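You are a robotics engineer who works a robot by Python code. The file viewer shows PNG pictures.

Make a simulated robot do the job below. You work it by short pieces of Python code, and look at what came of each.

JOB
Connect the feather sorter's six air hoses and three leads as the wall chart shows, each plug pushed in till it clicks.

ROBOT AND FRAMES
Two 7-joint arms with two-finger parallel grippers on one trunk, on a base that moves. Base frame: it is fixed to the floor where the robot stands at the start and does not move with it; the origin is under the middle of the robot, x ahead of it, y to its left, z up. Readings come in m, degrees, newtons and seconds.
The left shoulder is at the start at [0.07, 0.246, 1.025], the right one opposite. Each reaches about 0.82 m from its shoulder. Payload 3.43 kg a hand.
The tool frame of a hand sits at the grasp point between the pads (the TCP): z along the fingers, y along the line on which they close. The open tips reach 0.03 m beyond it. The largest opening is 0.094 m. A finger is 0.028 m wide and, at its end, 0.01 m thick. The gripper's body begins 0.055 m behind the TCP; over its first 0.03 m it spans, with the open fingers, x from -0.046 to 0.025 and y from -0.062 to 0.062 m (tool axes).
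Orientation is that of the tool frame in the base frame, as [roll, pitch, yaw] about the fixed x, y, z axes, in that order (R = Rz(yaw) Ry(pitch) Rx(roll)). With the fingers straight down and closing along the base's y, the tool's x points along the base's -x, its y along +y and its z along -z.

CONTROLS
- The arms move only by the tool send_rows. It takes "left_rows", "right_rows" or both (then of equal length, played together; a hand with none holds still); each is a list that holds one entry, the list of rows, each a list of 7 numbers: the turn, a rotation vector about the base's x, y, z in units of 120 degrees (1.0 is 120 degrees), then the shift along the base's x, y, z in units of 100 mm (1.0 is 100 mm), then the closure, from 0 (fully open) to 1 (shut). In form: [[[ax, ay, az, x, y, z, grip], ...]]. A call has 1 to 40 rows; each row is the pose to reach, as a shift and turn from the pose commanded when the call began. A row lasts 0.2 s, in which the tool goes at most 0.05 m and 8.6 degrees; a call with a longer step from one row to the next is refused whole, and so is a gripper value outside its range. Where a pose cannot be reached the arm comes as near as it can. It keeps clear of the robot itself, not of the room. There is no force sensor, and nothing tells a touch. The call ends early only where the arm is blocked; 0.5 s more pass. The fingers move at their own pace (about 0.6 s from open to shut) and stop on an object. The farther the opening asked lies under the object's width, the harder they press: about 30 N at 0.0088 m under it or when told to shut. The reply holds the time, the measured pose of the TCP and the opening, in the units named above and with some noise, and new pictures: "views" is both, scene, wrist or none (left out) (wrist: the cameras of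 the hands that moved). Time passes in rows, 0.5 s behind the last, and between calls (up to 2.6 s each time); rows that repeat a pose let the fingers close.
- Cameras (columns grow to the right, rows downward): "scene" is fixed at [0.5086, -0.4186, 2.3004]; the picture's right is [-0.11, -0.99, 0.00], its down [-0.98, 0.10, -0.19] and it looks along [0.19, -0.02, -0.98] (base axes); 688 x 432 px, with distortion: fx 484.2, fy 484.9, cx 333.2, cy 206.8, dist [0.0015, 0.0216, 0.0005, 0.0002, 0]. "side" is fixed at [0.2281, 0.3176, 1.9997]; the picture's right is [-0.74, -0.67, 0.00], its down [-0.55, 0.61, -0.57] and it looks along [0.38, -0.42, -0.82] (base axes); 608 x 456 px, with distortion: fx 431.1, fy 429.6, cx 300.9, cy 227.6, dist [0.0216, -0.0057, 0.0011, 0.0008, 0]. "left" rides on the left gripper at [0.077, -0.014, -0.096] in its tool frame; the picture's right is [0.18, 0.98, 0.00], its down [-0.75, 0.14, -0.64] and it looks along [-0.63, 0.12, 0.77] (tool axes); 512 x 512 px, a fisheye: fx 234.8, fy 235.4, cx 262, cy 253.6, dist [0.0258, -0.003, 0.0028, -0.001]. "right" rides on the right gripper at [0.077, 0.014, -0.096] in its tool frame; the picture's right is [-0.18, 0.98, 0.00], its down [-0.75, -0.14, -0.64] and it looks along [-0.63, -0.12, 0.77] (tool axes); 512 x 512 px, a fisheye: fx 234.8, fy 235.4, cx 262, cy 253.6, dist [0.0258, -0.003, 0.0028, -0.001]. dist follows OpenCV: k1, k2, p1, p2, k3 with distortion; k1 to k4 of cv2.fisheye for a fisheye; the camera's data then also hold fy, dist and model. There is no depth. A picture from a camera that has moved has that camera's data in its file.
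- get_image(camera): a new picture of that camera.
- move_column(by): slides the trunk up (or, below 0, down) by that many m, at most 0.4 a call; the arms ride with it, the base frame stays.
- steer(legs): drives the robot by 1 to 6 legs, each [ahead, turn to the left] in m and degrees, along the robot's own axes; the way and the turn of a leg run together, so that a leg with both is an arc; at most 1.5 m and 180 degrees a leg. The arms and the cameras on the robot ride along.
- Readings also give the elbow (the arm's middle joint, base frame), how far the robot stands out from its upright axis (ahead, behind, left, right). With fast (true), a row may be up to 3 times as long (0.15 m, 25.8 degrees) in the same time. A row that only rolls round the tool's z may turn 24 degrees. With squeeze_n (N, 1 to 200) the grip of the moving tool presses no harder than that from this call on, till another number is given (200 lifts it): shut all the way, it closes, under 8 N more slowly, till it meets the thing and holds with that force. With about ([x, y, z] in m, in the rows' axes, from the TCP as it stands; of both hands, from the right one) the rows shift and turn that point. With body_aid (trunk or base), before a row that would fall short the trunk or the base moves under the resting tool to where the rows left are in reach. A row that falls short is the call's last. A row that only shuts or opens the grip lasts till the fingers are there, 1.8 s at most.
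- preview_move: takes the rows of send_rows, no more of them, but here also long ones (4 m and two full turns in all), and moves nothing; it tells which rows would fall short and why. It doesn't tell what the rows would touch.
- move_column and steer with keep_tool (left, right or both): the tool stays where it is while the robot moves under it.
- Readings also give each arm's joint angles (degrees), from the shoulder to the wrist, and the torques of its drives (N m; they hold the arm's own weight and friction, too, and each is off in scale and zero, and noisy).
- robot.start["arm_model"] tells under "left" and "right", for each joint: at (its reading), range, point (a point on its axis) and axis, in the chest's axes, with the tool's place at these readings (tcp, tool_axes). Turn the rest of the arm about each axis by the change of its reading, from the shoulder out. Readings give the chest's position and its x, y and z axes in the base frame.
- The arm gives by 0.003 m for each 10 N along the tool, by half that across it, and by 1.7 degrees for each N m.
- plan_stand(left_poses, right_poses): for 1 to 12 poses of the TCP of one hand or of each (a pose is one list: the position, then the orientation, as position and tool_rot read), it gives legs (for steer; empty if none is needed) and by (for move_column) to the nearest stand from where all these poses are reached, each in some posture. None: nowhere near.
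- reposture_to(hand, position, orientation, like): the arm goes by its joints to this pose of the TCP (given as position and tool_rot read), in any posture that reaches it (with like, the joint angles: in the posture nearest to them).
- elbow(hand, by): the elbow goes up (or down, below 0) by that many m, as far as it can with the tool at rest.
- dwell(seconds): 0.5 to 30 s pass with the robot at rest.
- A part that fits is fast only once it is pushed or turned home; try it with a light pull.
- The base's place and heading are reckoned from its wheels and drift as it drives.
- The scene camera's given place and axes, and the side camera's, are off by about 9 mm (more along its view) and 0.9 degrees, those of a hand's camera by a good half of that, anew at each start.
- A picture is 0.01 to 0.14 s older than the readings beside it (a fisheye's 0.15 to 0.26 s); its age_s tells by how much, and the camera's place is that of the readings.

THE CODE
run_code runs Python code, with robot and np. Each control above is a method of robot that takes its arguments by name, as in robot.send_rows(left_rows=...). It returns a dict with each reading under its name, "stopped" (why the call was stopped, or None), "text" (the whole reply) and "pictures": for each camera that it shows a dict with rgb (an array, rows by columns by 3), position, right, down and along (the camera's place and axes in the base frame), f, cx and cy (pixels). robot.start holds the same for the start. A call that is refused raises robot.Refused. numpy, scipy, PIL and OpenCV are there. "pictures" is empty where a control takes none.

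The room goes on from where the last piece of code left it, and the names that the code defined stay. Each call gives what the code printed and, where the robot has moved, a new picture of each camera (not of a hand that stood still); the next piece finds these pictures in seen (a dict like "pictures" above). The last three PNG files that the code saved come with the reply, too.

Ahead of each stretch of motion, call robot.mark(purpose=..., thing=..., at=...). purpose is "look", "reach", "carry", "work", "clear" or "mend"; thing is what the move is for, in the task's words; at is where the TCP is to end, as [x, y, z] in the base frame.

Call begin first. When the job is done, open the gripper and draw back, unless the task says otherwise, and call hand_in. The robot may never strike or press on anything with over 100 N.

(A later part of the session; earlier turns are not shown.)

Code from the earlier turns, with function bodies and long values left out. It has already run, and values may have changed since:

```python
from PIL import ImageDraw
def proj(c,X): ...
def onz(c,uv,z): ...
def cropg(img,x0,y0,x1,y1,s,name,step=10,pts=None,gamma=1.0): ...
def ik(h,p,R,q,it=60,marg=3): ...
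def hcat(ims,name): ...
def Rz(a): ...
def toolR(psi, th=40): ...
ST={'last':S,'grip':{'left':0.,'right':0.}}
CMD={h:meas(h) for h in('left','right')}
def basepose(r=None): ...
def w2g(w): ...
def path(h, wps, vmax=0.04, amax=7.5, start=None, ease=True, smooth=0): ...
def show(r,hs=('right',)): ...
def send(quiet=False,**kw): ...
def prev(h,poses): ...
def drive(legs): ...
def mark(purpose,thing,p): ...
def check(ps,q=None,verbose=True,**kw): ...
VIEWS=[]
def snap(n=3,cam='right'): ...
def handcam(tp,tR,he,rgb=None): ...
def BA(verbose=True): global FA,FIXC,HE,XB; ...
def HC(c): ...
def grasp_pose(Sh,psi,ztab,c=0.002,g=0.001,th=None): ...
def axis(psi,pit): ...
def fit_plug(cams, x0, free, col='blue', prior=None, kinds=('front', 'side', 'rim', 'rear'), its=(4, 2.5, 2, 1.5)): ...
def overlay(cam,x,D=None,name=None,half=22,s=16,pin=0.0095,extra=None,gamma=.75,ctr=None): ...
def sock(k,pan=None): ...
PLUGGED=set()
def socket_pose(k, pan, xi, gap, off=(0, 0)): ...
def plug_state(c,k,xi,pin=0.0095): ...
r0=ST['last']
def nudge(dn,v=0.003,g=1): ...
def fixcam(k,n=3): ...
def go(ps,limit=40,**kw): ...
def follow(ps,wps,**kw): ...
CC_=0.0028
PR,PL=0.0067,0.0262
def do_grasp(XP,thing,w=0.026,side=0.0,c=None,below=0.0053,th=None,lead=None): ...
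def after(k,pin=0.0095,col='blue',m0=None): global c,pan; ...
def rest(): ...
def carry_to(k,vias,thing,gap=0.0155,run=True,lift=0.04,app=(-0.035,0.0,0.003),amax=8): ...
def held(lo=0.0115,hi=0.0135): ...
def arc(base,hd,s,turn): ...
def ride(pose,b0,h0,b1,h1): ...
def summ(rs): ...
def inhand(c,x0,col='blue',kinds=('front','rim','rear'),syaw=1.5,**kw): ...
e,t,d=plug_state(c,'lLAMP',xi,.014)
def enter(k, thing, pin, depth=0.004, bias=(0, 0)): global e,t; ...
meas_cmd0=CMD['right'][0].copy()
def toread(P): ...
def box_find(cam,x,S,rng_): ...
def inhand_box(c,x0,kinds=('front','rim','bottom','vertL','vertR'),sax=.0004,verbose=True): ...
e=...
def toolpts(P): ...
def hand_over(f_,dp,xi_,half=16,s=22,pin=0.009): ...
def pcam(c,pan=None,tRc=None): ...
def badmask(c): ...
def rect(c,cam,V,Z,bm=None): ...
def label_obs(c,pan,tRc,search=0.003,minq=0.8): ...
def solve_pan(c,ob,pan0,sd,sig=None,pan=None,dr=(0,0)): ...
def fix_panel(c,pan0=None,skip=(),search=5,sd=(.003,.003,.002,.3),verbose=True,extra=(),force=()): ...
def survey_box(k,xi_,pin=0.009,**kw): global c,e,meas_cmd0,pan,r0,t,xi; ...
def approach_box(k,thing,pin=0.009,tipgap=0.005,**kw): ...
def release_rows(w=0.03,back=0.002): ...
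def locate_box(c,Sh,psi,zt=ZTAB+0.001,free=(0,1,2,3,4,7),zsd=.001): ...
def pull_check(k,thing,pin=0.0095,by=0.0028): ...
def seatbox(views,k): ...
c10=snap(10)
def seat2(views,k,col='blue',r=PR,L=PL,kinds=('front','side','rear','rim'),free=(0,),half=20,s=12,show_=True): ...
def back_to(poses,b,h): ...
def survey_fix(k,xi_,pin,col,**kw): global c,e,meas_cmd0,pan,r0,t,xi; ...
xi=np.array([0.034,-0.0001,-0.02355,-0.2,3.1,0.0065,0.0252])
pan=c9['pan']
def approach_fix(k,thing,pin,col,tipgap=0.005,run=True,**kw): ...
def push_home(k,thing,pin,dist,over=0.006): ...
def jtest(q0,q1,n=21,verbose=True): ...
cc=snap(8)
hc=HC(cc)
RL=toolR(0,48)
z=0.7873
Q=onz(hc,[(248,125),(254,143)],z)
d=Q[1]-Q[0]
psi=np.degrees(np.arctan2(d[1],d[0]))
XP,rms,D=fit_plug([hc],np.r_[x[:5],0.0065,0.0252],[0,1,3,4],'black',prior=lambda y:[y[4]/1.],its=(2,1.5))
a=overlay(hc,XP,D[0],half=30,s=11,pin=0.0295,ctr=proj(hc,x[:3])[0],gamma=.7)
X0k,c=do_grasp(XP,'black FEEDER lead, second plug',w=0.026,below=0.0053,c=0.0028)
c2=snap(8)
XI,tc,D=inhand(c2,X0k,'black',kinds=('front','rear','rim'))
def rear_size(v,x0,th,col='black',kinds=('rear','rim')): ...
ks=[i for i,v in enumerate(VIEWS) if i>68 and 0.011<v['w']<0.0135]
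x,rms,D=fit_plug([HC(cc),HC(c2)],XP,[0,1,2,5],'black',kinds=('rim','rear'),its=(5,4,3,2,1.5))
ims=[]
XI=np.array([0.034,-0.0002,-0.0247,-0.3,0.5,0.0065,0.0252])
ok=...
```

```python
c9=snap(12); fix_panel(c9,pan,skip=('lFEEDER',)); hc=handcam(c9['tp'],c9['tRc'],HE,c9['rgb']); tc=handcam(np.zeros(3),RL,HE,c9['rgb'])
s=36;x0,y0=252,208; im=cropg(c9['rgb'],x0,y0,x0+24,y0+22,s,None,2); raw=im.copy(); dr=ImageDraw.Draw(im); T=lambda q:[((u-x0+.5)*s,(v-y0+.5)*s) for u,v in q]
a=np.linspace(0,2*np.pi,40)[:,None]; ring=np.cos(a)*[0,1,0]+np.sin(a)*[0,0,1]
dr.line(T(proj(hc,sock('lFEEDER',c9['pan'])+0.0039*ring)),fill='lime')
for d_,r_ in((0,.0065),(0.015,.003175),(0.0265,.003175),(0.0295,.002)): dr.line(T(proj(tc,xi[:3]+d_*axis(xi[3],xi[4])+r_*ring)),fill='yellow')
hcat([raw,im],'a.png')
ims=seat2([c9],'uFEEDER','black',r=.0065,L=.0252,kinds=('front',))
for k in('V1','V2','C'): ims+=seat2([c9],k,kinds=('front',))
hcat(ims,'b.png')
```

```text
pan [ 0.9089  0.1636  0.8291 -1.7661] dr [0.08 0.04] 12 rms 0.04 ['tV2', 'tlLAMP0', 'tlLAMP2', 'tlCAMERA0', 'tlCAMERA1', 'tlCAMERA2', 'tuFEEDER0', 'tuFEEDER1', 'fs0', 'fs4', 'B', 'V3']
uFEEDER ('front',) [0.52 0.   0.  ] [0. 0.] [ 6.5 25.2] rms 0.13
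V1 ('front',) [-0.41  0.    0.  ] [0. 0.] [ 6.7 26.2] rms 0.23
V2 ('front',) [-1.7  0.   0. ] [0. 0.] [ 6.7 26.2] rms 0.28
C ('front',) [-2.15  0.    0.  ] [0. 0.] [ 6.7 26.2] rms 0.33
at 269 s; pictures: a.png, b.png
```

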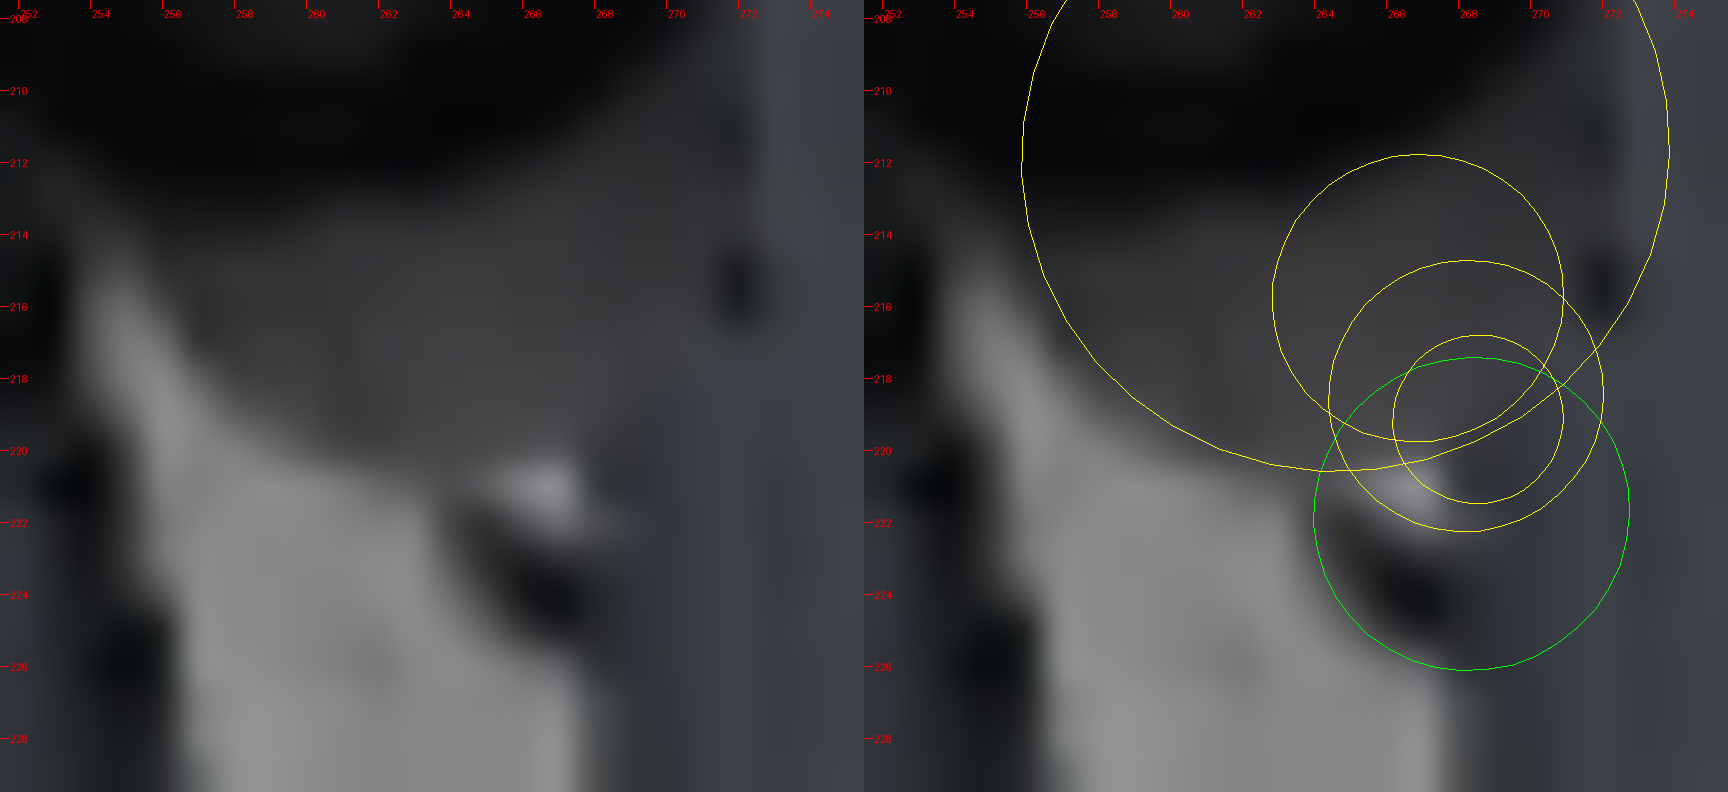

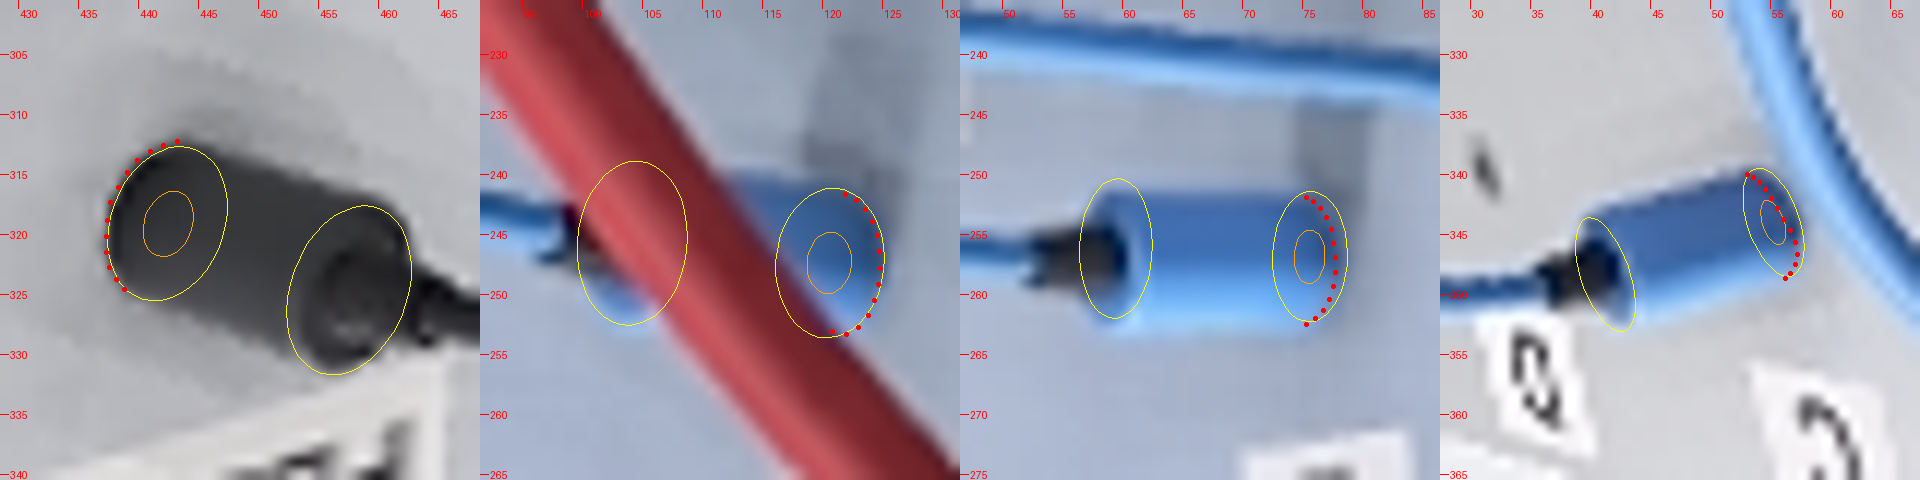

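```python
th_='black FEEDER lead, second plug'
ok=enter('lFEEDER',th_,0.0295,depth=0.006,bias=(0.0002,0.0001)); print(ok)
e2=after('lFEEDER',0.0295)
if ok and e2[0]>-0.0268:
    e2=push_home('lFEEDER',th_,0.0295,-e2[0],over=0.0065)
xf,tc,D=inhand(c,xi,'black'); overlay(tc,xi,None,'a.png',half=28,s=11,pin=.0295,gamma=.6)
```

```text
t 270.6 stopped None base [0.1137 0.0397] 88.19 cz 1.0221 out [0.417, 0.272, 0.313, 0.759]
right p [0.8559 0.3264 0.8538] err [-0.8  0.9 -0.9] [-0.07  0.1  -0.17] w 0.012 q [131.6, 11.4, -57.8, 106.7, -62.0, 0.2, 111.5] el [0.46 0.31 1.2 ] tq [11.03, -5.62, -5.59, -5.51, 0.06, -0.08, -0.05]
  asked 15.9 went 15.1 F [ 2.7  1.3 -1.5]
True
  F [ 2.7  1.3 -1.5] cmd-read along 0.7
lFEEDER shoulder [-25.81   0.24   0.09] tip [3.69 0.25 0.01] yaw/pitch [ 0.03 -0.15]
t 272.3 stopped None base [0.1137 0.0397] 88.19 cz 1.0216 out [0.417, 0.272, 0.316, 0.785]
right p [0.8817 0.3264 0.8544] err [-7.2  1.8 -0.3] [ 0.08  0.7  -0.13] w 0.012 q [135.8, 19.3, -56.3, 100.7, -62.7, -4.8, 108.0] el [0.49 0.29 1.2 ] tq [12.17, -7.83, -10.89, -12.07, -0.22, -1.09, -0.14]
  F [21.7  3.   3.3] cmd-read along 7.1
lFEEDER shoulder [1.45 0.3  0.05] tip [30.94  0.32 -0.34] yaw/pitch [ 0.04 -0.76]
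in hand [ 34.     0.22 -25.61] yaw 1.08 pitch -1.87 r 6.75 rms 0.27
at 273 s; pictures: scene, right, side, a.png
```

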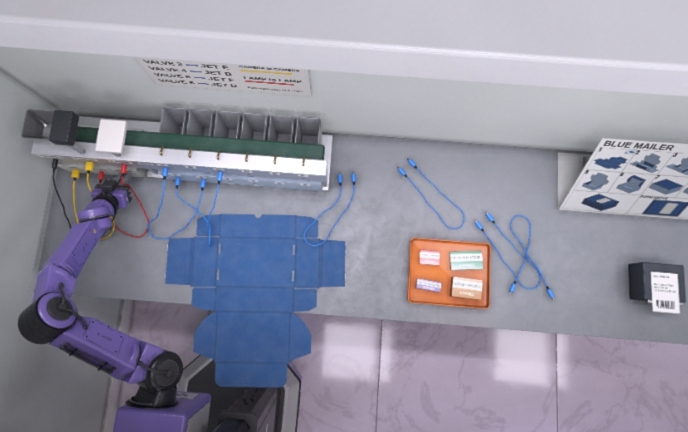

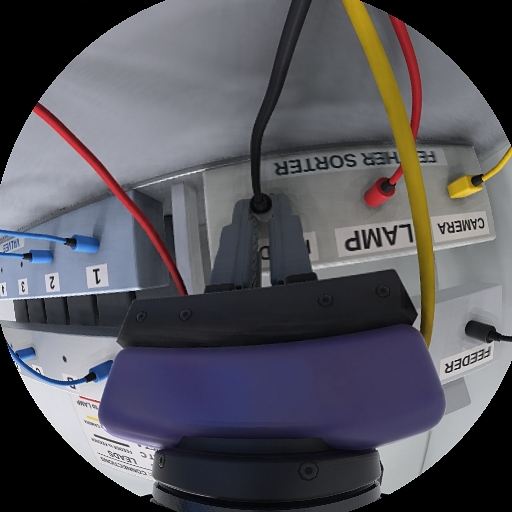

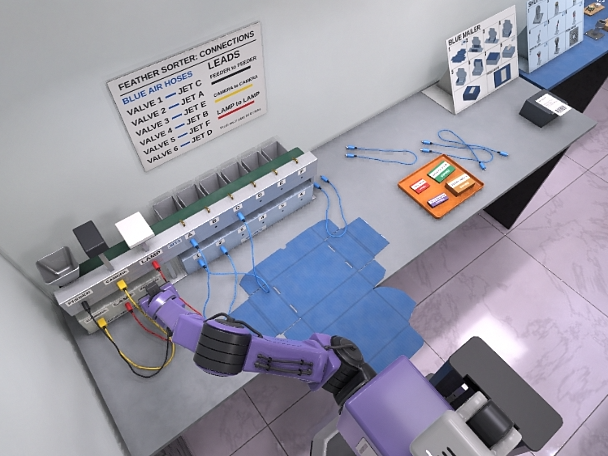

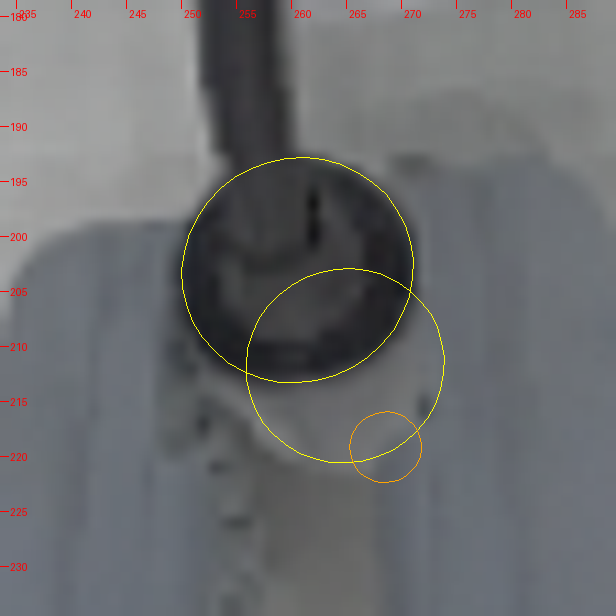

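```python
e3=pull_check('lFEEDER',th_,0.0295)
c9=snap(12); fix_panel(c9,pan,skip=('lFEEDER',))
ims=[]
for k in('V1','V2'):
    ims+=seat2([c9],k,kinds=('front',),half=20,s=20); seat2([c9],k,kinds=('rear','rim'));  seat2([c9],k,free=(0,3,4))
hcat(ims,'a.png')
```

```text
t 273.8 stopped None base [0.1137 0.0397] 88.09 cz 1.0225 out [0.417, 0.272, 0.312, 0.784]
right p [0.8804 0.3249 0.8535] err [ 1.3 -0.  -1.2] [ 0.13 -0.    0.05] w 0.012 q [133.3, 16.9, -57.3, 101.7, -62.1, -2.4, 108.9] el [0.48 0.3  1.2 ] tq [10.92, -6.67, -4.61, -4.42, 0.12, -0.12, 0.04]
  F [-3.6  0.8  0.4] cmd-read along -1.4
lFEEDER shoulder [ 1.58  0.26 -0.05] tip [31.07  0.34 -0.18] yaw/pitch [ 0.16 -0.26]
pan [ 0.9079  0.1639  0.8284 -1.6157] dr [0.01 0.25] 14 rms 0.06 ['tV1', 'tV2', 'tlLAMP0', 'tlLAMP1', 'tlLAMP2', 'tlCAMERA0', 'tlCAMERA1', 'tlCAMERA2', 'tuFEEDER1', 'tuFEEDER2', 'fs3', 'fs4', 'B', 'V3']
V1 ('front',) [-0.13  0.    0.  ] [0. 0.] [ 6.7 26.2] rms 0.13
V1 ('rear', 'rim') [-0.14  0.    0.  ] [0. 0.] [ 6.7 26.2] rms 0.43
V1 ('front', 'side', 'rear', 'rim') [0.47 0.   0.  ] [4.7 0.7] [ 6.7 26.2] rms 0.42
V2 ('front',) [-1.48  0.    0.  ] [0. 0.] [ 6.7 26.2] rms 0.32
V2 ('rear', 'rim') [-1.75  0.    0.  ] [0. 0.] [ 6.7 26.2] rms 0.52
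V2 ('front', 'side', 'rear', 'rim') [-0.91  0.    0.  ] [ 4.  -2.6] [ 6.7 26.2] rms 0.33
at 274 s; pictures: scene, side, a.png
```

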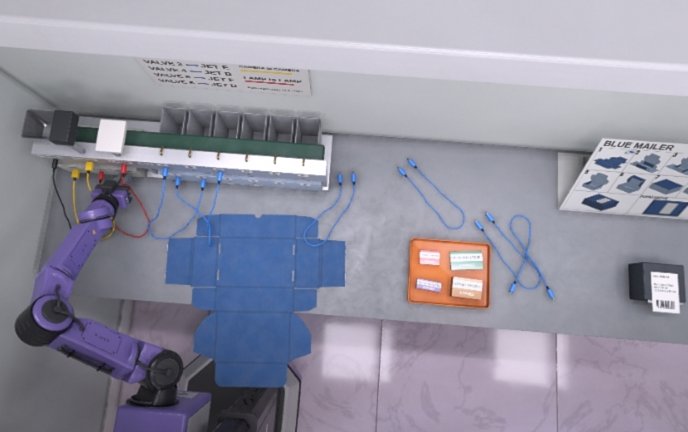

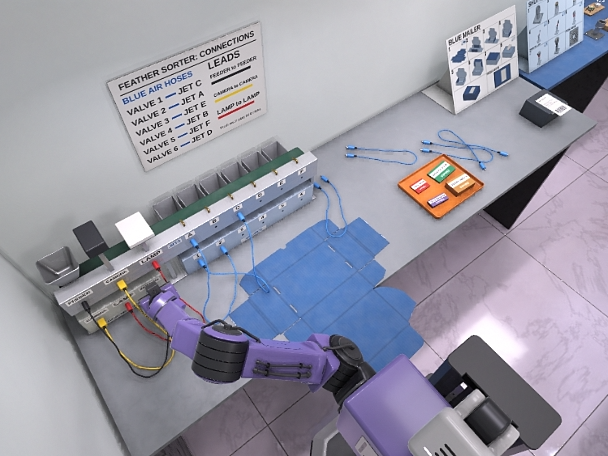

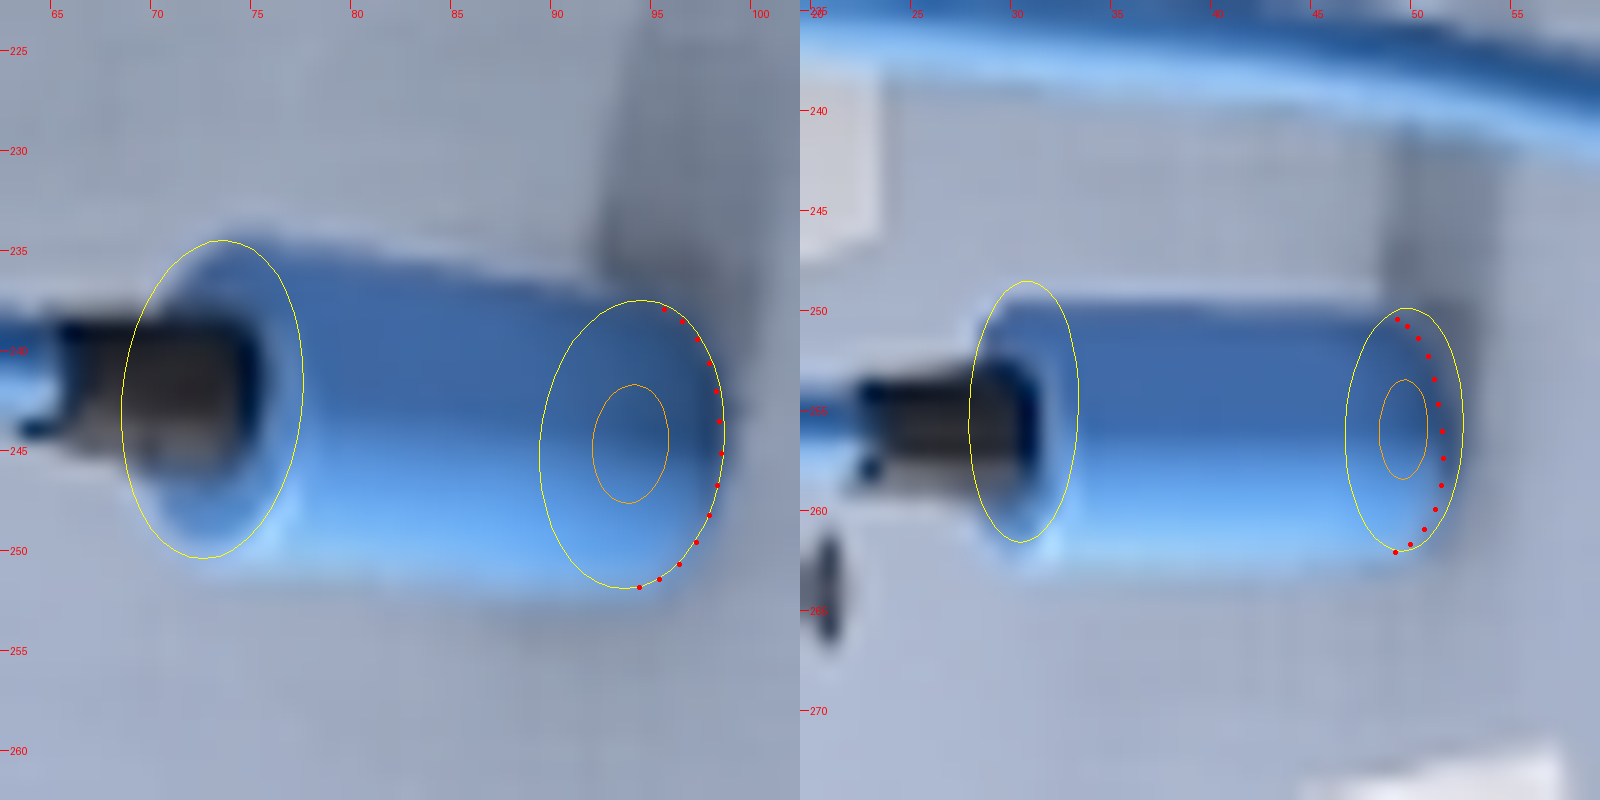

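```python
PLUGGED.add('lFEEDER'); PAN=pan.copy()
XR=np.array([0.0355,0,-0.0243,0,0,PR,PL]); G=w2g(0.028)
pt,Rt_=socket_pose('V2',PAN,XR,0.0014)
ps=release_rows(w=0.028); p1,R1=ps[-1][:2]
ps=follow(ps,[(p1+[-0.06,0,0.02],R1,G,0.022),(np.array([0.735,0.27,0.93]),Rt_,G),(np.array([0.745,0.11,0.935]),Rt_,G),(pt+[-0.07,0,0.055],Rt_,G),(pt+[-0.025,0,0.028],Rt_,G,0.025)],smooth=1.0,amax=8)
full=follow(ps,[(pt,Rt_,G)]); rs=check(full); summ(rs)
if prev('right',full):
    mark('clear','black FEEDER lead',p1+[-0.06,0,0.02]); go(ps[:3],quiet=True)
    mark('mend','valve 2 plug, not fully home',pt); go(ps[3:],quiet=True); rest(); show(ST['last'])
    c=snap(8); pan,dr,ob=fix_panel(c,PAN)
    ims=[]
    for k in('V1','V2'): ims+=seat2([c],k,kinds=('front',),half=22,s=13); seat2([c],k,kinds=('rear','rim')); seat2([c],k,free=(0,3,4))
    ims+=seat2([c],'lFEEDER','black',r=.0065,L=.0252,kinds=('front',),half=22,s=13)
    hcat(ims,'a.png')
```

```text
sim ok False end q [127.  28. -84. 119. -57.  45.  71.] el [0.53 0.29 1.17] clear 0.031 ('hand', 'sorter')
    min [127. -13. -92. 101. -77.  -2.  71.] max [147.  28. -58. 141. -57.  47. 110.]
preview 19 right hand would fall short: row 12, 13 (row 12: joint 4 at its end (1 is at the shoulder); short by 0.01 m and 0.0 degrees; another posture of the arm reaches the last pose; with body_aid the robot looks for a place from which the rows are in reach)
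at 274 s; pictures: scene, side
```

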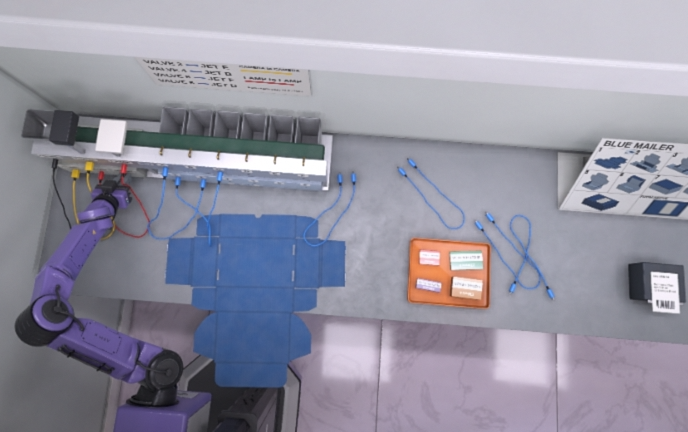

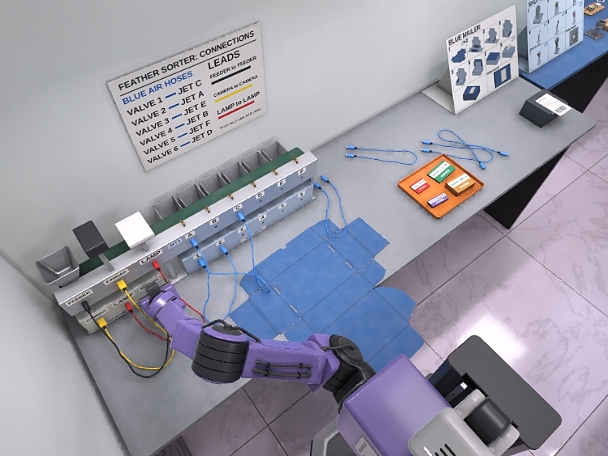

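```python
b0,h0=basepose()
ps=release_rows(w=0.028); p1,R1=ps[-1][:2]
psA=follow(ps,[(p1+[-0.06,0,0.02],R1,G,0.022),(np.array([0.765,0.35,0.97]),R1,G)],smooth=1.0,amax=8); rs=check(psA); qa=rs[-1][0]
b1,h1=arc(b0,h0,-0.42,0); st=ride(psA[-1][:2],b0,h0,b1,h1); print(b1,st[0])
pV,RV=socket_pose('V2',PAN,XR,0.0014); pC,RC=socket_pose('C',PAN,XR,0.0016)
H2S=np.r_[toread([0.965,-0.369]),0.7867]; pg,Rg=grasp_pose(H2S,2,0.781,c=CC_,th=48)
pB,RB_=socket_pose('B',PAN,XR,0.0); p4,R4=socket_pose('V4',PAN,XR,0.0); pf,Rf=grasp_pose([0.63,-0.175],-100,0.783,c=CC_,th=48)
seq={'V2':[(pV+[-0.09,-0.02,0.07],RV,G),(pV,RV,G)],
 'C':[(pV+[-0.07,0,0.06],RV,G),(pC+[-0.06,0,0.04],RC,G),(pC,RC,G)],
 'H2':[(pC+[-0.06,0,0.05],RC,G),(np.array([0.80,-0.36,0.98]),Rg,G),(pg+[0,0,0.05],Rg,G),(pg,Rg,G)],
 'lift':[(pg+[-0.01,0,0.04],Rg,1),(np.array([0.80,-0.37,1.05]),toolR(10,48),1),(np.array([0.74,-0.30,1.33]),toolR(35,60),1),(np.array([0.63,-0.16,1.42]),toolR(60,65),1)],
 'B':[(np.array([0.625,-0.18,1.285]),toolR(55,58),1),(np.array([0.665,0.02,1.09]),toolR(25,48),1),(pB+[-0.09,0,0.02],RB_,1),(pB,RB_,1)],
 'free':[(pB+[-0.05,0,0.04],RB_,G),(np.array([0.73,0.0,1.0]),toolR(-30,48),G),(np.array([0.65,-0.11,0.93]),toolR(-85,48),G),(pf,Rf,G)],
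 'V4':[(pf+[0,0,0.04],Rf,1),(np.array([0.64,-0.12,0.89]),toolR(-62,48),1),(np.array([0.68,-0.08,0.885]),toolR(-15,48),1),(p4,R4,1)]}
def runseq(seq,st,q,b,h):
    allp=[]
    for k,w in seq.items():
        pp=path('right',w,start=st,smooth=1.2); print(k,end=' '); rs=check(pp,q,base=b,hd=h); summ(rs); q=rs[-1][0]; st=pp[-1][:2]; allp.append(pp)
    return allp
allp=runseq(seq,st,qa,b1,h1)
print('--- elbow down'); q_,ok=ik('right',(st[0]-np.r_[b1,1.0225])@Rz(h1),Rz(h1).T@st[1],np.radians([85,0,-110,105,115,-75,20])); print(np.degrees(q_).round())
_=runseq(seq,st,np.degrees(q_),b1,h1)
```

```text
sim ok True end q [163.   2. -48. 119. -52. -28. 103.] el [0.4  0.2  1.29] clear 0.031 ('hand', 'sorter')
[ 0.0997 -0.3801] [ 0.751  -0.0698  0.97  ]
V2 sim ok True end q [125.  29. -30.  65. -42. -40. 101.] el [ 0.51 -0.11  1.14] clear 0.044 ('hand', 'sorter')
    min [125.   3. -46.  65. -51. -40. 101.] max [160.  29. -30. 116. -42. -29. 107.]
C sim ok True end q [152.  24. -42.  84. -46. -40.  94.] el [ 0.49 -0.18  1.24] clear 0.057 ('hand', 'sorter')
    min [128.  16. -42.  69. -46. -43.  94.] max [156.  27. -32.  92. -41. -40. 104.]
H2 sim ok True end q [ 162.   48.  -94.  100.  140.  -31. -115.] el [ 0.59 -0.27  1.19] clear 0.022 ('hand', 'bench')
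    min [ 154.    0.  -99.   87.  -48.  -43. -115.] max [167.  48. -42. 129. 140.  -5.  95.]
lift sim ok True end q [ 167.  -20. -105.   80.  103. -108.  -19.] el [ 0.28 -0.26  1.3 ] clear 0.034 ('hand', 'sorter')
    min [ 163.  -20. -114.   80.   75. -108. -113.] max [167.  45. -96. 121. 137. -29. -19.]
B sim ok True end q [  77.   13. -122.   64.  124.  -81.   46.] el [ 0.45 -0.05  0.97] clear 0.057 ('hand', 'sorter')
    min [  75.  -20. -134.   64.  111. -124.  -27.] max [ 160.   13. -113.  121.  137.  -81.   46.]
free sim ok True end q [  73.  -12.  -93.   99.  103. -125.  140.] el [ 0.33 -0.04  0.94] clear 0.024 ('hand', 'bench')
    min [  73.  -13. -125.   67.   97. -126.   45.] max [ 78.  10. -93.  99. 124. -83. 140.]
V4 sim ok True end q [  42.   10. -117.   99.  160.  -88.   33.] el [ 0.43 -0.12  0.82] clear -0.03 ('upper', 'mailer')
    min [  40.  -20. -131.   99.  100. -126.   33.] max [ 74.  10. -95. 124. 160. -88. 139.]
--- elbow down
[  80.  -18. -111.  119.  119.  -75.   10.]
V2 sim ok True end q [  73.    7. -105.   65.  110.  -62.   43.] el [ 0.42 -0.05  0.95] clear 0.044 ('hand', 'sorter')
    min [  73.  -17. -110.   65.  110.  -74.   13.] max [  79.    7. -105.  116.  118.  -62.   43.]
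C sim ok True end q [  83.    4. -108.   84.  115.  -70.   24.] el [ 0.41 -0.03  1.  ] clear 0.057 ('hand', 'sorter')
    min [  74.   -7. -111.   69.  110.  -73.   24.] max [  84.    4. -105.   92.  115.  -64.   42.]
H2 sim ok True end q [ 88.  44. -77. 100. 160. -69. -58.] el [ 0.57 -0.14  1.01] clear 0.022 ('hand', 'bench')
    min [  84.   -7. -112.   87.  113.  -88.  -58.] max [ 99.  44. -77. 129. 160. -69.  24.]
lift sim ok True end q [ 150.  -11. -130.   80.  139. -132.   -8.] el [ 0.32 -0.19  1.28] clear 0.034 ('hand', 'sorter')
    min [  90.  -11. -144.   80.  135. -132.  -56.] max [150.  42. -80. 121. 159. -71.  -8.]
B sim ok True end q [  77.   13. -122.   64.  124.  -81.   46.] el [ 0.45 -0.05  0.97] clear 0.057 ('hand', 'sorter')
    min [  75.  -20. -136.   64.  124. -135.  -22.] max [ 147.   13. -122.  121.  138.  -81.   46.]
free sim ok True end q [  73.  -12.  -93.   99.  103. -125.  140.] el [ 0.33 -0.04  0.94] clear 0.024 ('hand', 'bench')
    min [  73.  -13. -125.   67.   97. -126.   45.] max [ 78.  10. -93.  99. 124. -83. 140.]
V4 sim ok True end q [  42.   10. -117.   99.  160.  -88.   33.] el [ 0.43 -0.12  0.82] clear -0.03 ('upper', 'mailer')
    min [  40.  -20. -131.   99.  100. -126.   33.] max [ 74.  10. -95. 124. 160. -88. 139.]
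at 274 s; pictures: none, as the robot has not moved
```

```python
if prev('right',psA):
    mark('clear','black FEEDER lead',psA[-1][0]); go(psA,quiet=True)
    mark('mend','valve 2 plug, not fully home',pV); drive([[-0.42,0]])
    ps=path('right',[(pV+[-0.085,-0.02,0.075],RV,G),(pV+[-0.03,0,0.034],RV,G,0.025)],smooth=1.0)
    full=follow(ps,[(pV,RV,G)]); rs=check(full)
    if prev('right',full):
        go(ps,quiet=True); rest(); show(ST['last'])
        c=snap(8); pan,dr,ob=fix_panel(c,PAN,search=13,sd=(.008,.008,.002,.6)); PAN=pan.copy()
        ims=[]
        for k in('V1','V2'): ims+=seat2([c],k,kinds=('front',),half=22,s=13); seat2([c],k,kinds=('rear','rim')); seat2([c],k,free=(0,3,4))
        ims+=seat2([c],'lFEEDER','black',r=.0065,L=.0252,kinds=('front',),half=22,s=13)
        hcat(ims,'a.png')
```

```text
preview 10 every row is in reach
t 279.2 stopped None base [ 0.0984 -0.374 ] 87.39 cz 1.0225 out [0.416, 0.272, 0.313, 0.668]
right p [ 0.7512 -0.0743  0.9717] err [0. 0. 0.] [0. 0. 0.] w 0.0282 q [161.9, 0.1, -47.5, 118.6, -49.1, -27.7, 101.7] el [ 0.38 -0.21  1.29] tq [9.16, -5.13, -1.66, -7.22, -0.27, 0.03, 0.0]
sim ok True end q [125.  28. -32.  66. -40. -38. 100.] el [ 0.51 -0.1   1.14] clear 0.044 ('hand', 'sorter')
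preview 10 every row is in reach
t 281.8 stopped None base [ 0.0983 -0.3739] 87.39 cz 1.0225 out [0.549, 0.272, 0.313, 0.747]
right p [0.8393 0.0888 0.8854] err [ 0.5  3.9 -1.3] [-0.13  0.1   0.06] w 0.0282 q [130.0, 21.8, -33.1, 72.2, -37.4, -40.4, 100.6] el [ 0.49 -0.11  1.17] tq [16.04, -6.39, -2.04, -7.49, -0.36, 0.02, -0.03]
pan [ 0.9093  0.1637  0.8308 -1.6609] dr [ 0.02 -0.14] 16 rms 0.03 ['tV1', 'tV3', 'tV4', 'tV5', 'tE', 'tlFEEDER0', 'tuLAMP0', 'tuLAMP1', 'tuLAMP2', 'fs5', 'V3', 'V4', 'V5', 'E', 'V6', 'F']
V1 ('front',) [0.36 0.   0.  ] [0. 0.] [ 6.7 26.2] rms 0.19
V1 ('rear', 'rim') [-0.39  0.    0.  ] [0. 0.] [ 6.7 26.2] rms 0.35
V1 ('front', 'side', 'rear', 'rim') [0.44 0.   0.  ] [-0.3  0.8] [ 6.7 26.2] rms 0.27
V2 ('front',) [0.34 0.   0.  ] [0. 0.] [ 6.7 26.2] rms 0.27
V2 ('rear', 'rim') [0.87 0.   0.  ] [0. 0.] [ 6.7 26.2] rms 0.39
V2 ('front', 'side', 'rear', 'rim') [0.28 0.   0.  ] [ 0.8 -0.6] [ 6.7 26.2] rms 0.29
lFEEDER ('front',) [0.45 0.   0.  ] [0. 0.] [ 6.5 25.2] rms 0.12
at 282 s; pictures: scene, right, left, side, a.png
```

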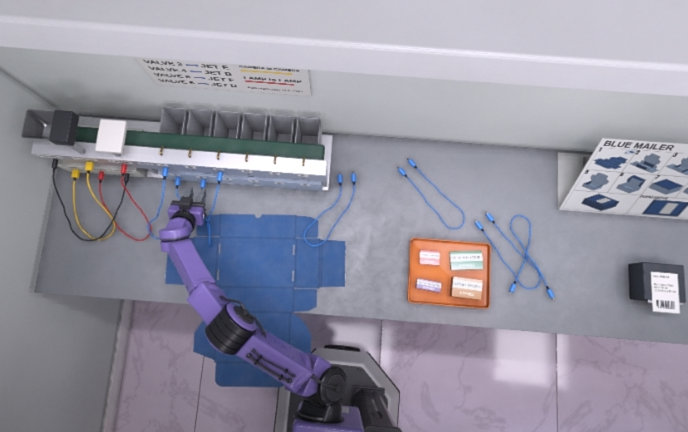

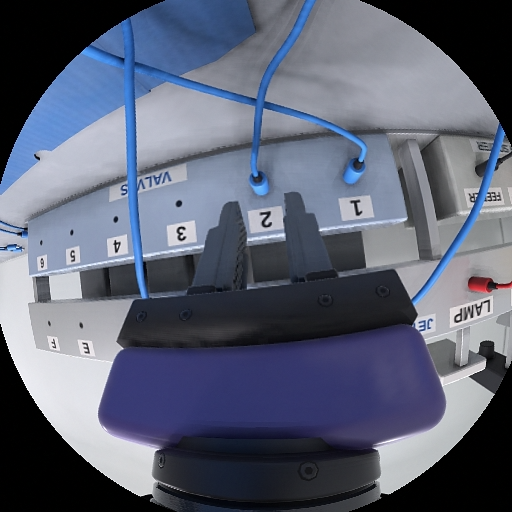

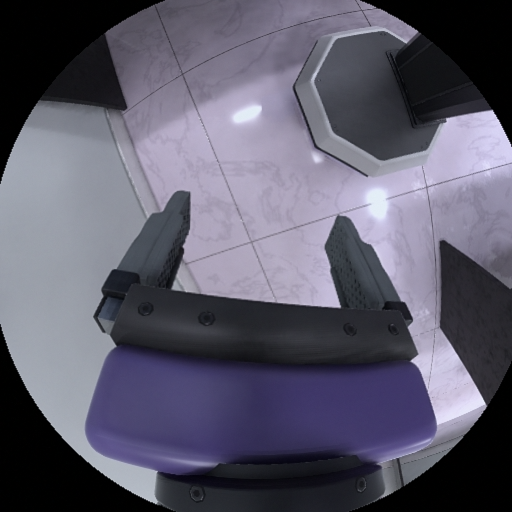

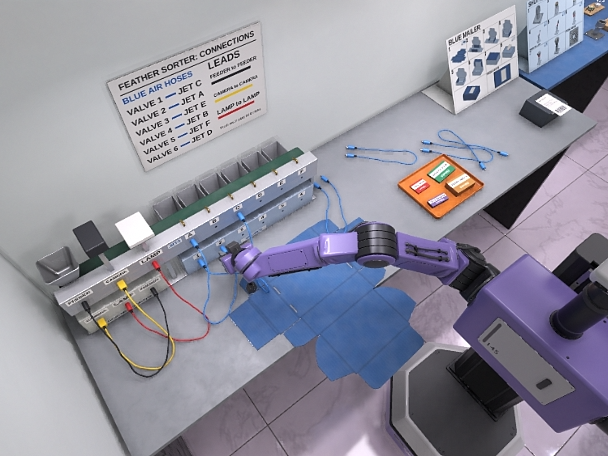

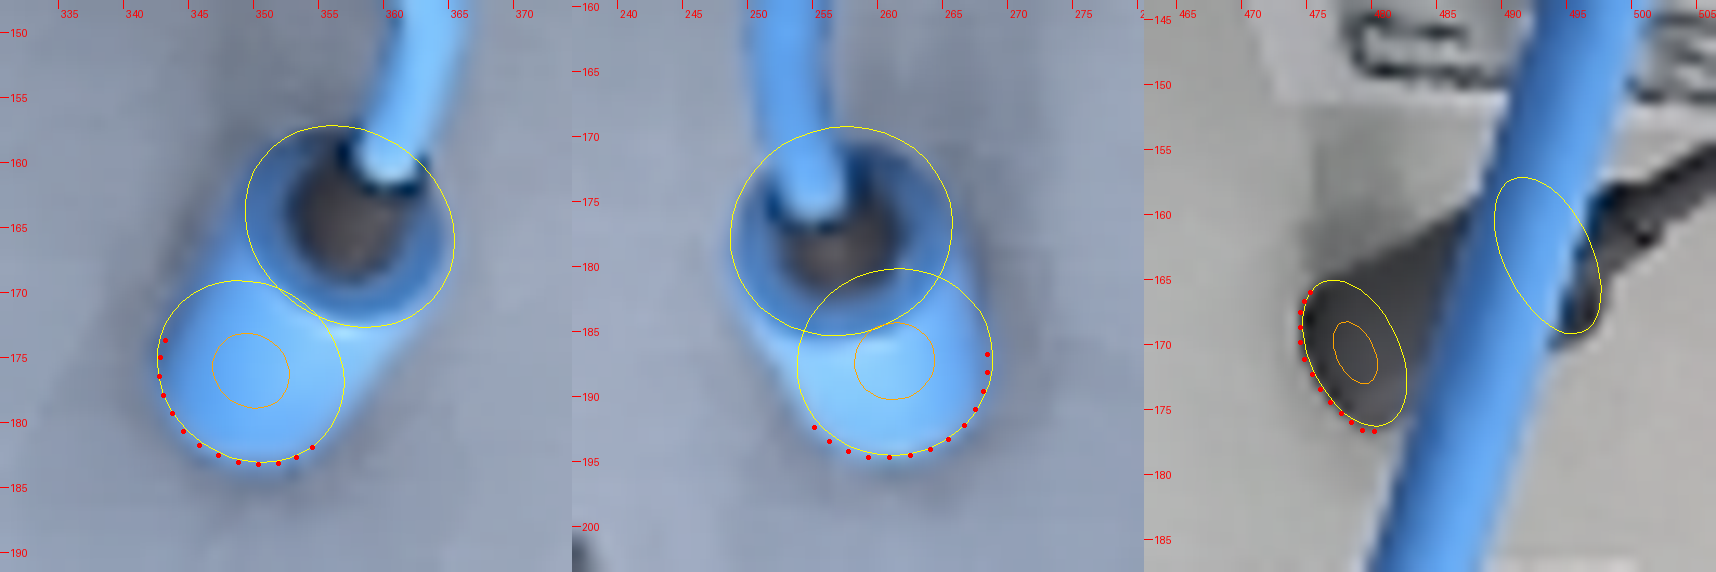

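```python
def seatmv(views,k,col='blue',r=PR,L=PL,kinds=('front','side','rear','rim'),free=(0,1,2,3,4)):
    cams=[]
    for v in views:
        Rp=Rz(v['pan'][3]); cams.append(handcam((v['tp']-sock(k,v['pan']))@Rp,Rp.T@v['tRc'],HE,v['rgb']))
    x,rms,D=fit_plug(cams,[0,0,0,0,0,r,L],free,col,kinds=kinds,its=(3,2,1.5))
    print(k,'shoulder',(x[:3]*1e3).round(2),'yaw/pitch',x[3:5].round(1),'size',(x[5:]*1e3).round(2),'centre',((x[:3]-x[6]/2*axis(x[3],x[4]))*1e3).round(2),'rms',round(rms,2)); return x
cV=c
for k in('V1','V2'):
    seatmv([cV,c9,VIEWS[28],VIEWS[30],VIEWS[47]],k); seatmv([cV,c9,VIEWS[28],VIEWS[30],VIEWS[47]],k,free=range(7)); seatmv([cV,c9],k)
seatmv([VIEWS[44],VIEWS[47],c10],'A'); seatmv([VIEWS[28],VIEWS[30],VIEWS[47]],'C')
```

```text
V1 shoulder [ 0.03 -0.24  0.32] yaw/pitch [-0.3  1.1] size [ 6.7 26.2] centre [-13.06  -0.17   0.07] rms 0.28
V1 shoulder [-0.09 -0.22  0.43] yaw/pitch [-0.3  1.5] size [ 6.68 25.9 ] centre [-13.04  -0.16   0.09] rms 0.27
V1 shoulder [-0.03  0.09  0.3 ] yaw/pitch [0.3 1.2] size [ 6.7 26.2] centre [-13.13   0.03   0.02] rms 0.23
V2 shoulder [-1.27 -0.45  0.53] yaw/pitch [-0.2 -1. ] size [ 6.7 26.2] centre [-14.37  -0.42   0.75] rms 0.31
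V2 shoulder [-1.36 -0.39  0.66] yaw/pitch [ 0.  -0.6] size [ 6.63 25.95] centre [-14.33  -0.39   0.8 ] rms 0.3
V2 shoulder [-1.35 -0.31  0.58] yaw/pitch [-0.3 -0.6] size [ 6.7 26.2] centre [-14.45  -0.25   0.72] rms 0.29
A shoulder [ 1.17 -0.84 -0.09] yaw/pitch [4.4 2.3] size [ 6.7 26.2] centre [-11.88  -1.84  -0.62] rms 0.42
C shoulder [ 0.15 -1.76 -0.3 ] yaw/pitch [-0.1  4. ] size [ 6.7 26.2] centre [-12.92  -1.75  -1.21] rms 0.35
at 282 s; pictures: none, as the robot has not moved
```

```python
def regrip_press(k,thing,gap,off=(0,0),over=0.008,w=0.026):
    global xi,c,r0,meas_cmd0,pan,e,t
    pt,Rt_=socket_pose(k,pan,XR,gap,off); pc=pt+(CMD['right'][0]-c['tp']); Rc=Rt_@c['tRc'].T@CMD['right'][1]; g=w2g(w)
    ps=path('right',[(pc+[-0.008,0,0.010],Rc,g,0.016),(pc,Rc,g,0.008)],ease=False)+[(pc,Rc,g),(pc,Rc,1.0)]
    mark('mend',thing,pt); send(right=ps)
    c=snap(); r0=ST['last']; meas_cmd0=CMD['right'][0].copy(); pan,dr,ob=fix_panel(c,pan,skip=(k,),verbose=False); xi=XR.copy(); e,t,d=plug_state(c,k,xi)
    xf,tc,D=inhand(c,XR); a=overlay(tc,xf,D[0],half=25,s=12)
    if not held(): return
    ps=path('right',[(CMD['right'][0]+Rz(pan[3])[:,0]*(gap+over),None,1,0.003)],ease=False); mark('mend','press '+thing+' home',ps[-1][0]); send(right=ps); rest()
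    e2=after(k); print('advanced',((e2[0]-e[0])*1e3).round(2)); xf,tc,D=inhand(c,XR); hcat([a,overlay(tc,xf,D[0],half=25,s=12)],'a.png')
regrip_press('V2','valve 2 plug',0.0013,(-0.0001,0.0003),over=0.0065)
```

```text
t 283.4 stopped None base [ 0.0984 -0.374 ] 87.39 cz 1.0225 out [0.546, 0.272, 0.313, 0.778]
right p [0.8702 0.0814 0.8536] err [ 0.5  0.6 -3.1] [-0.31  0.07  0.09] w 0.0122 q [124.1, 26.9, -32.1, 65.4, -37.2, -38.5, 98.4] el [ 0.51 -0.11  1.14] tq [15.03, -5.79, -2.46, -7.55, -0.43, 0.04, 0.04]
V2 shoulder [-2.34 -0.79  0.44] tip [ 7.16 -0.77  0.44] yaw/pitch [0.1 0. ]
in hand [ 35.5   -1.1  -24.86] yaw -2.35 pitch -3.68 r 6.55 rms 0.3
t 284.3 stopped None base [ 0.0984 -0.374 ] 87.49 cz 1.022 out [0.547, 0.272, 0.316, 0.78]
right p [0.871  0.0842 0.8538] err [-6.5  3.6 -2.9] [-0.42  0.77  0.05] w 0.012 q [123.9, 28.3, -31.0, 63.6, -36.3, -39.7, 96.9] el [ 0.51 -0.11  1.14] tq [16.85, -3.9, -6.6, -12.08, -1.71, 0.09, -0.07]
  F [13.8 -0.2  4.5] cmd-read along 7.0
V2 shoulder [-0.94  0.07  0.49] tip [8.56 0.08 0.36] yaw/pitch [ 0.04 -0.78]
advanced 1.4
in hand [ 35.5   -1.48 -24.98] yaw -3.89 pitch -3.67 r 6.6 rms 0.36
at 285 s; pictures: scene, right, side, a.png
```

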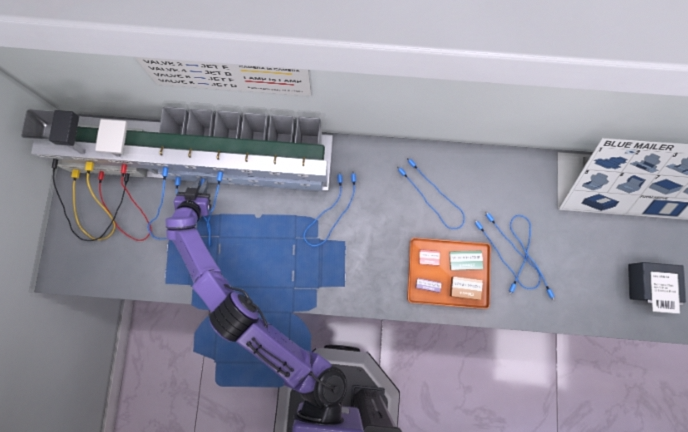

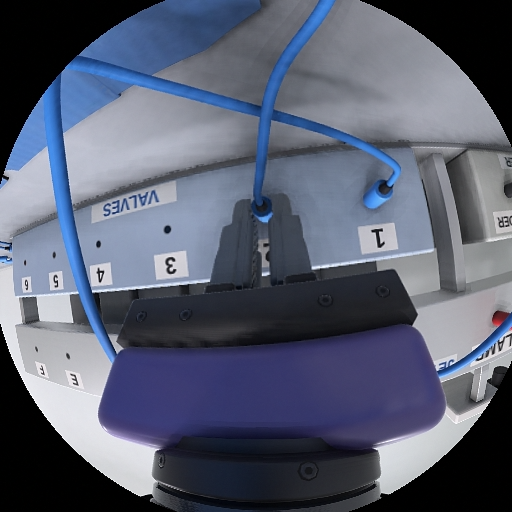

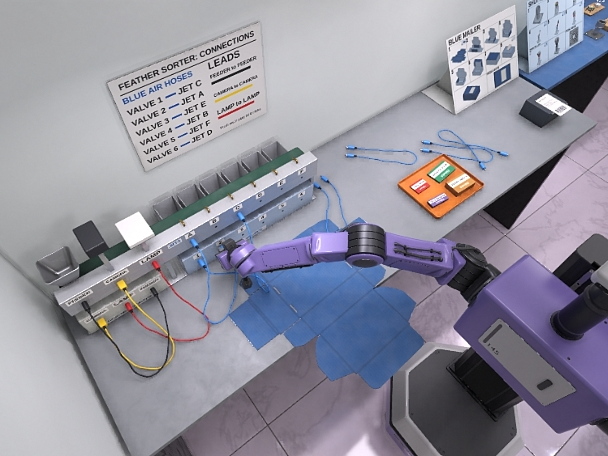

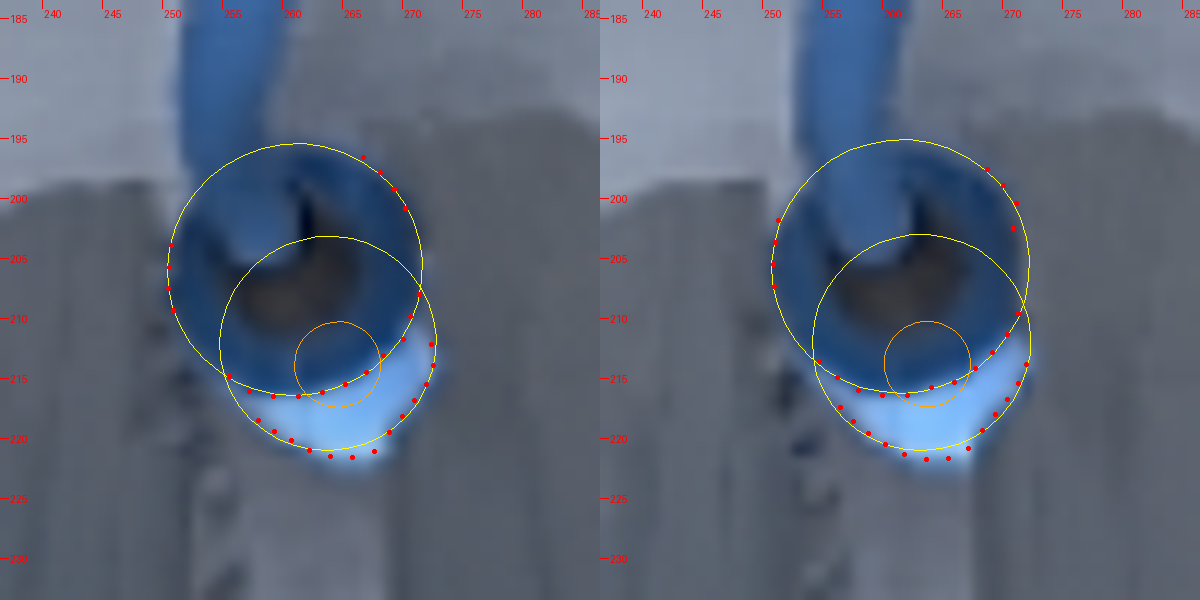

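```python
ps=nudge(0.0045,v=0.003); mark('mend','press valve 2 plug home',ps[-1][0]); send(right=ps); e2=after('V2'); xf,tc,D=inhand(c,XR); a=overlay(tc,xf,D[0],half=25,s=12)
e3=pull_check('V2','valve 2 plug'); xf,tc,D=inhand(c,XR); hcat([a,overlay(tc,xf,D[0],half=25,s=12)],'a.png')
```

```text
t 285.6 stopped None base [ 0.0984 -0.374 ] 87.39 cz 1.0219 out [0.547, 0.272, 0.317, 0.78]
right p [0.8714 0.0843 0.8541] err [-10.6   3.8  -2.6] [-0.14  1.26  0.24] w 0.0121 q [124.0, 29.0, -30.5, 62.9, -35.8, -40.2, 96.0] el [ 0.51 -0.11  1.14] tq [17.31, -2.3, -10.02, -14.87, -2.7, 0.04, -0.05]
  F [28.   5.2  3.5] cmd-read along 11.1
V2 shoulder [-0.87  0.13  0.49] tip [8.62 0.14 0.29] yaw/pitch [ 0.05 -1.21]
in hand [ 35.5   -1.51 -24.99] yaw -3.8 pitch -3.72 r 6.59 rms 0.38
t 286.8 stopped None base [ 0.0983 -0.3739] 87.39 cz 1.0232 out [0.547, 0.272, 0.312, 0.779]
right p [0.8717 0.0832 0.8554] err [ 3.6  2.4 -1.3] [-0.04  0.06  0.39] w 0.012 q [124.5, 27.4, -31.5, 65.5, -39.0, -38.4, 99.3] el [ 0.51 -0.11  1.15] tq [14.75, -5.71, -2.21, -5.9, -0.12, -0.72, 0.06]
  F [-6.1 -4.5  1.3] cmd-read along -3.1
V2 shoulder [-0.54  0.04  0.33] tip [8.96 0.09 0.3 ] yaw/pitch [ 0.28 -0.2 ]
in hand [ 35.5   -1.52 -25.08] yaw -3.72 pitch -3.23 r 6.65 rms 0.38
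at 287 s; pictures: scene, side, a.png
```

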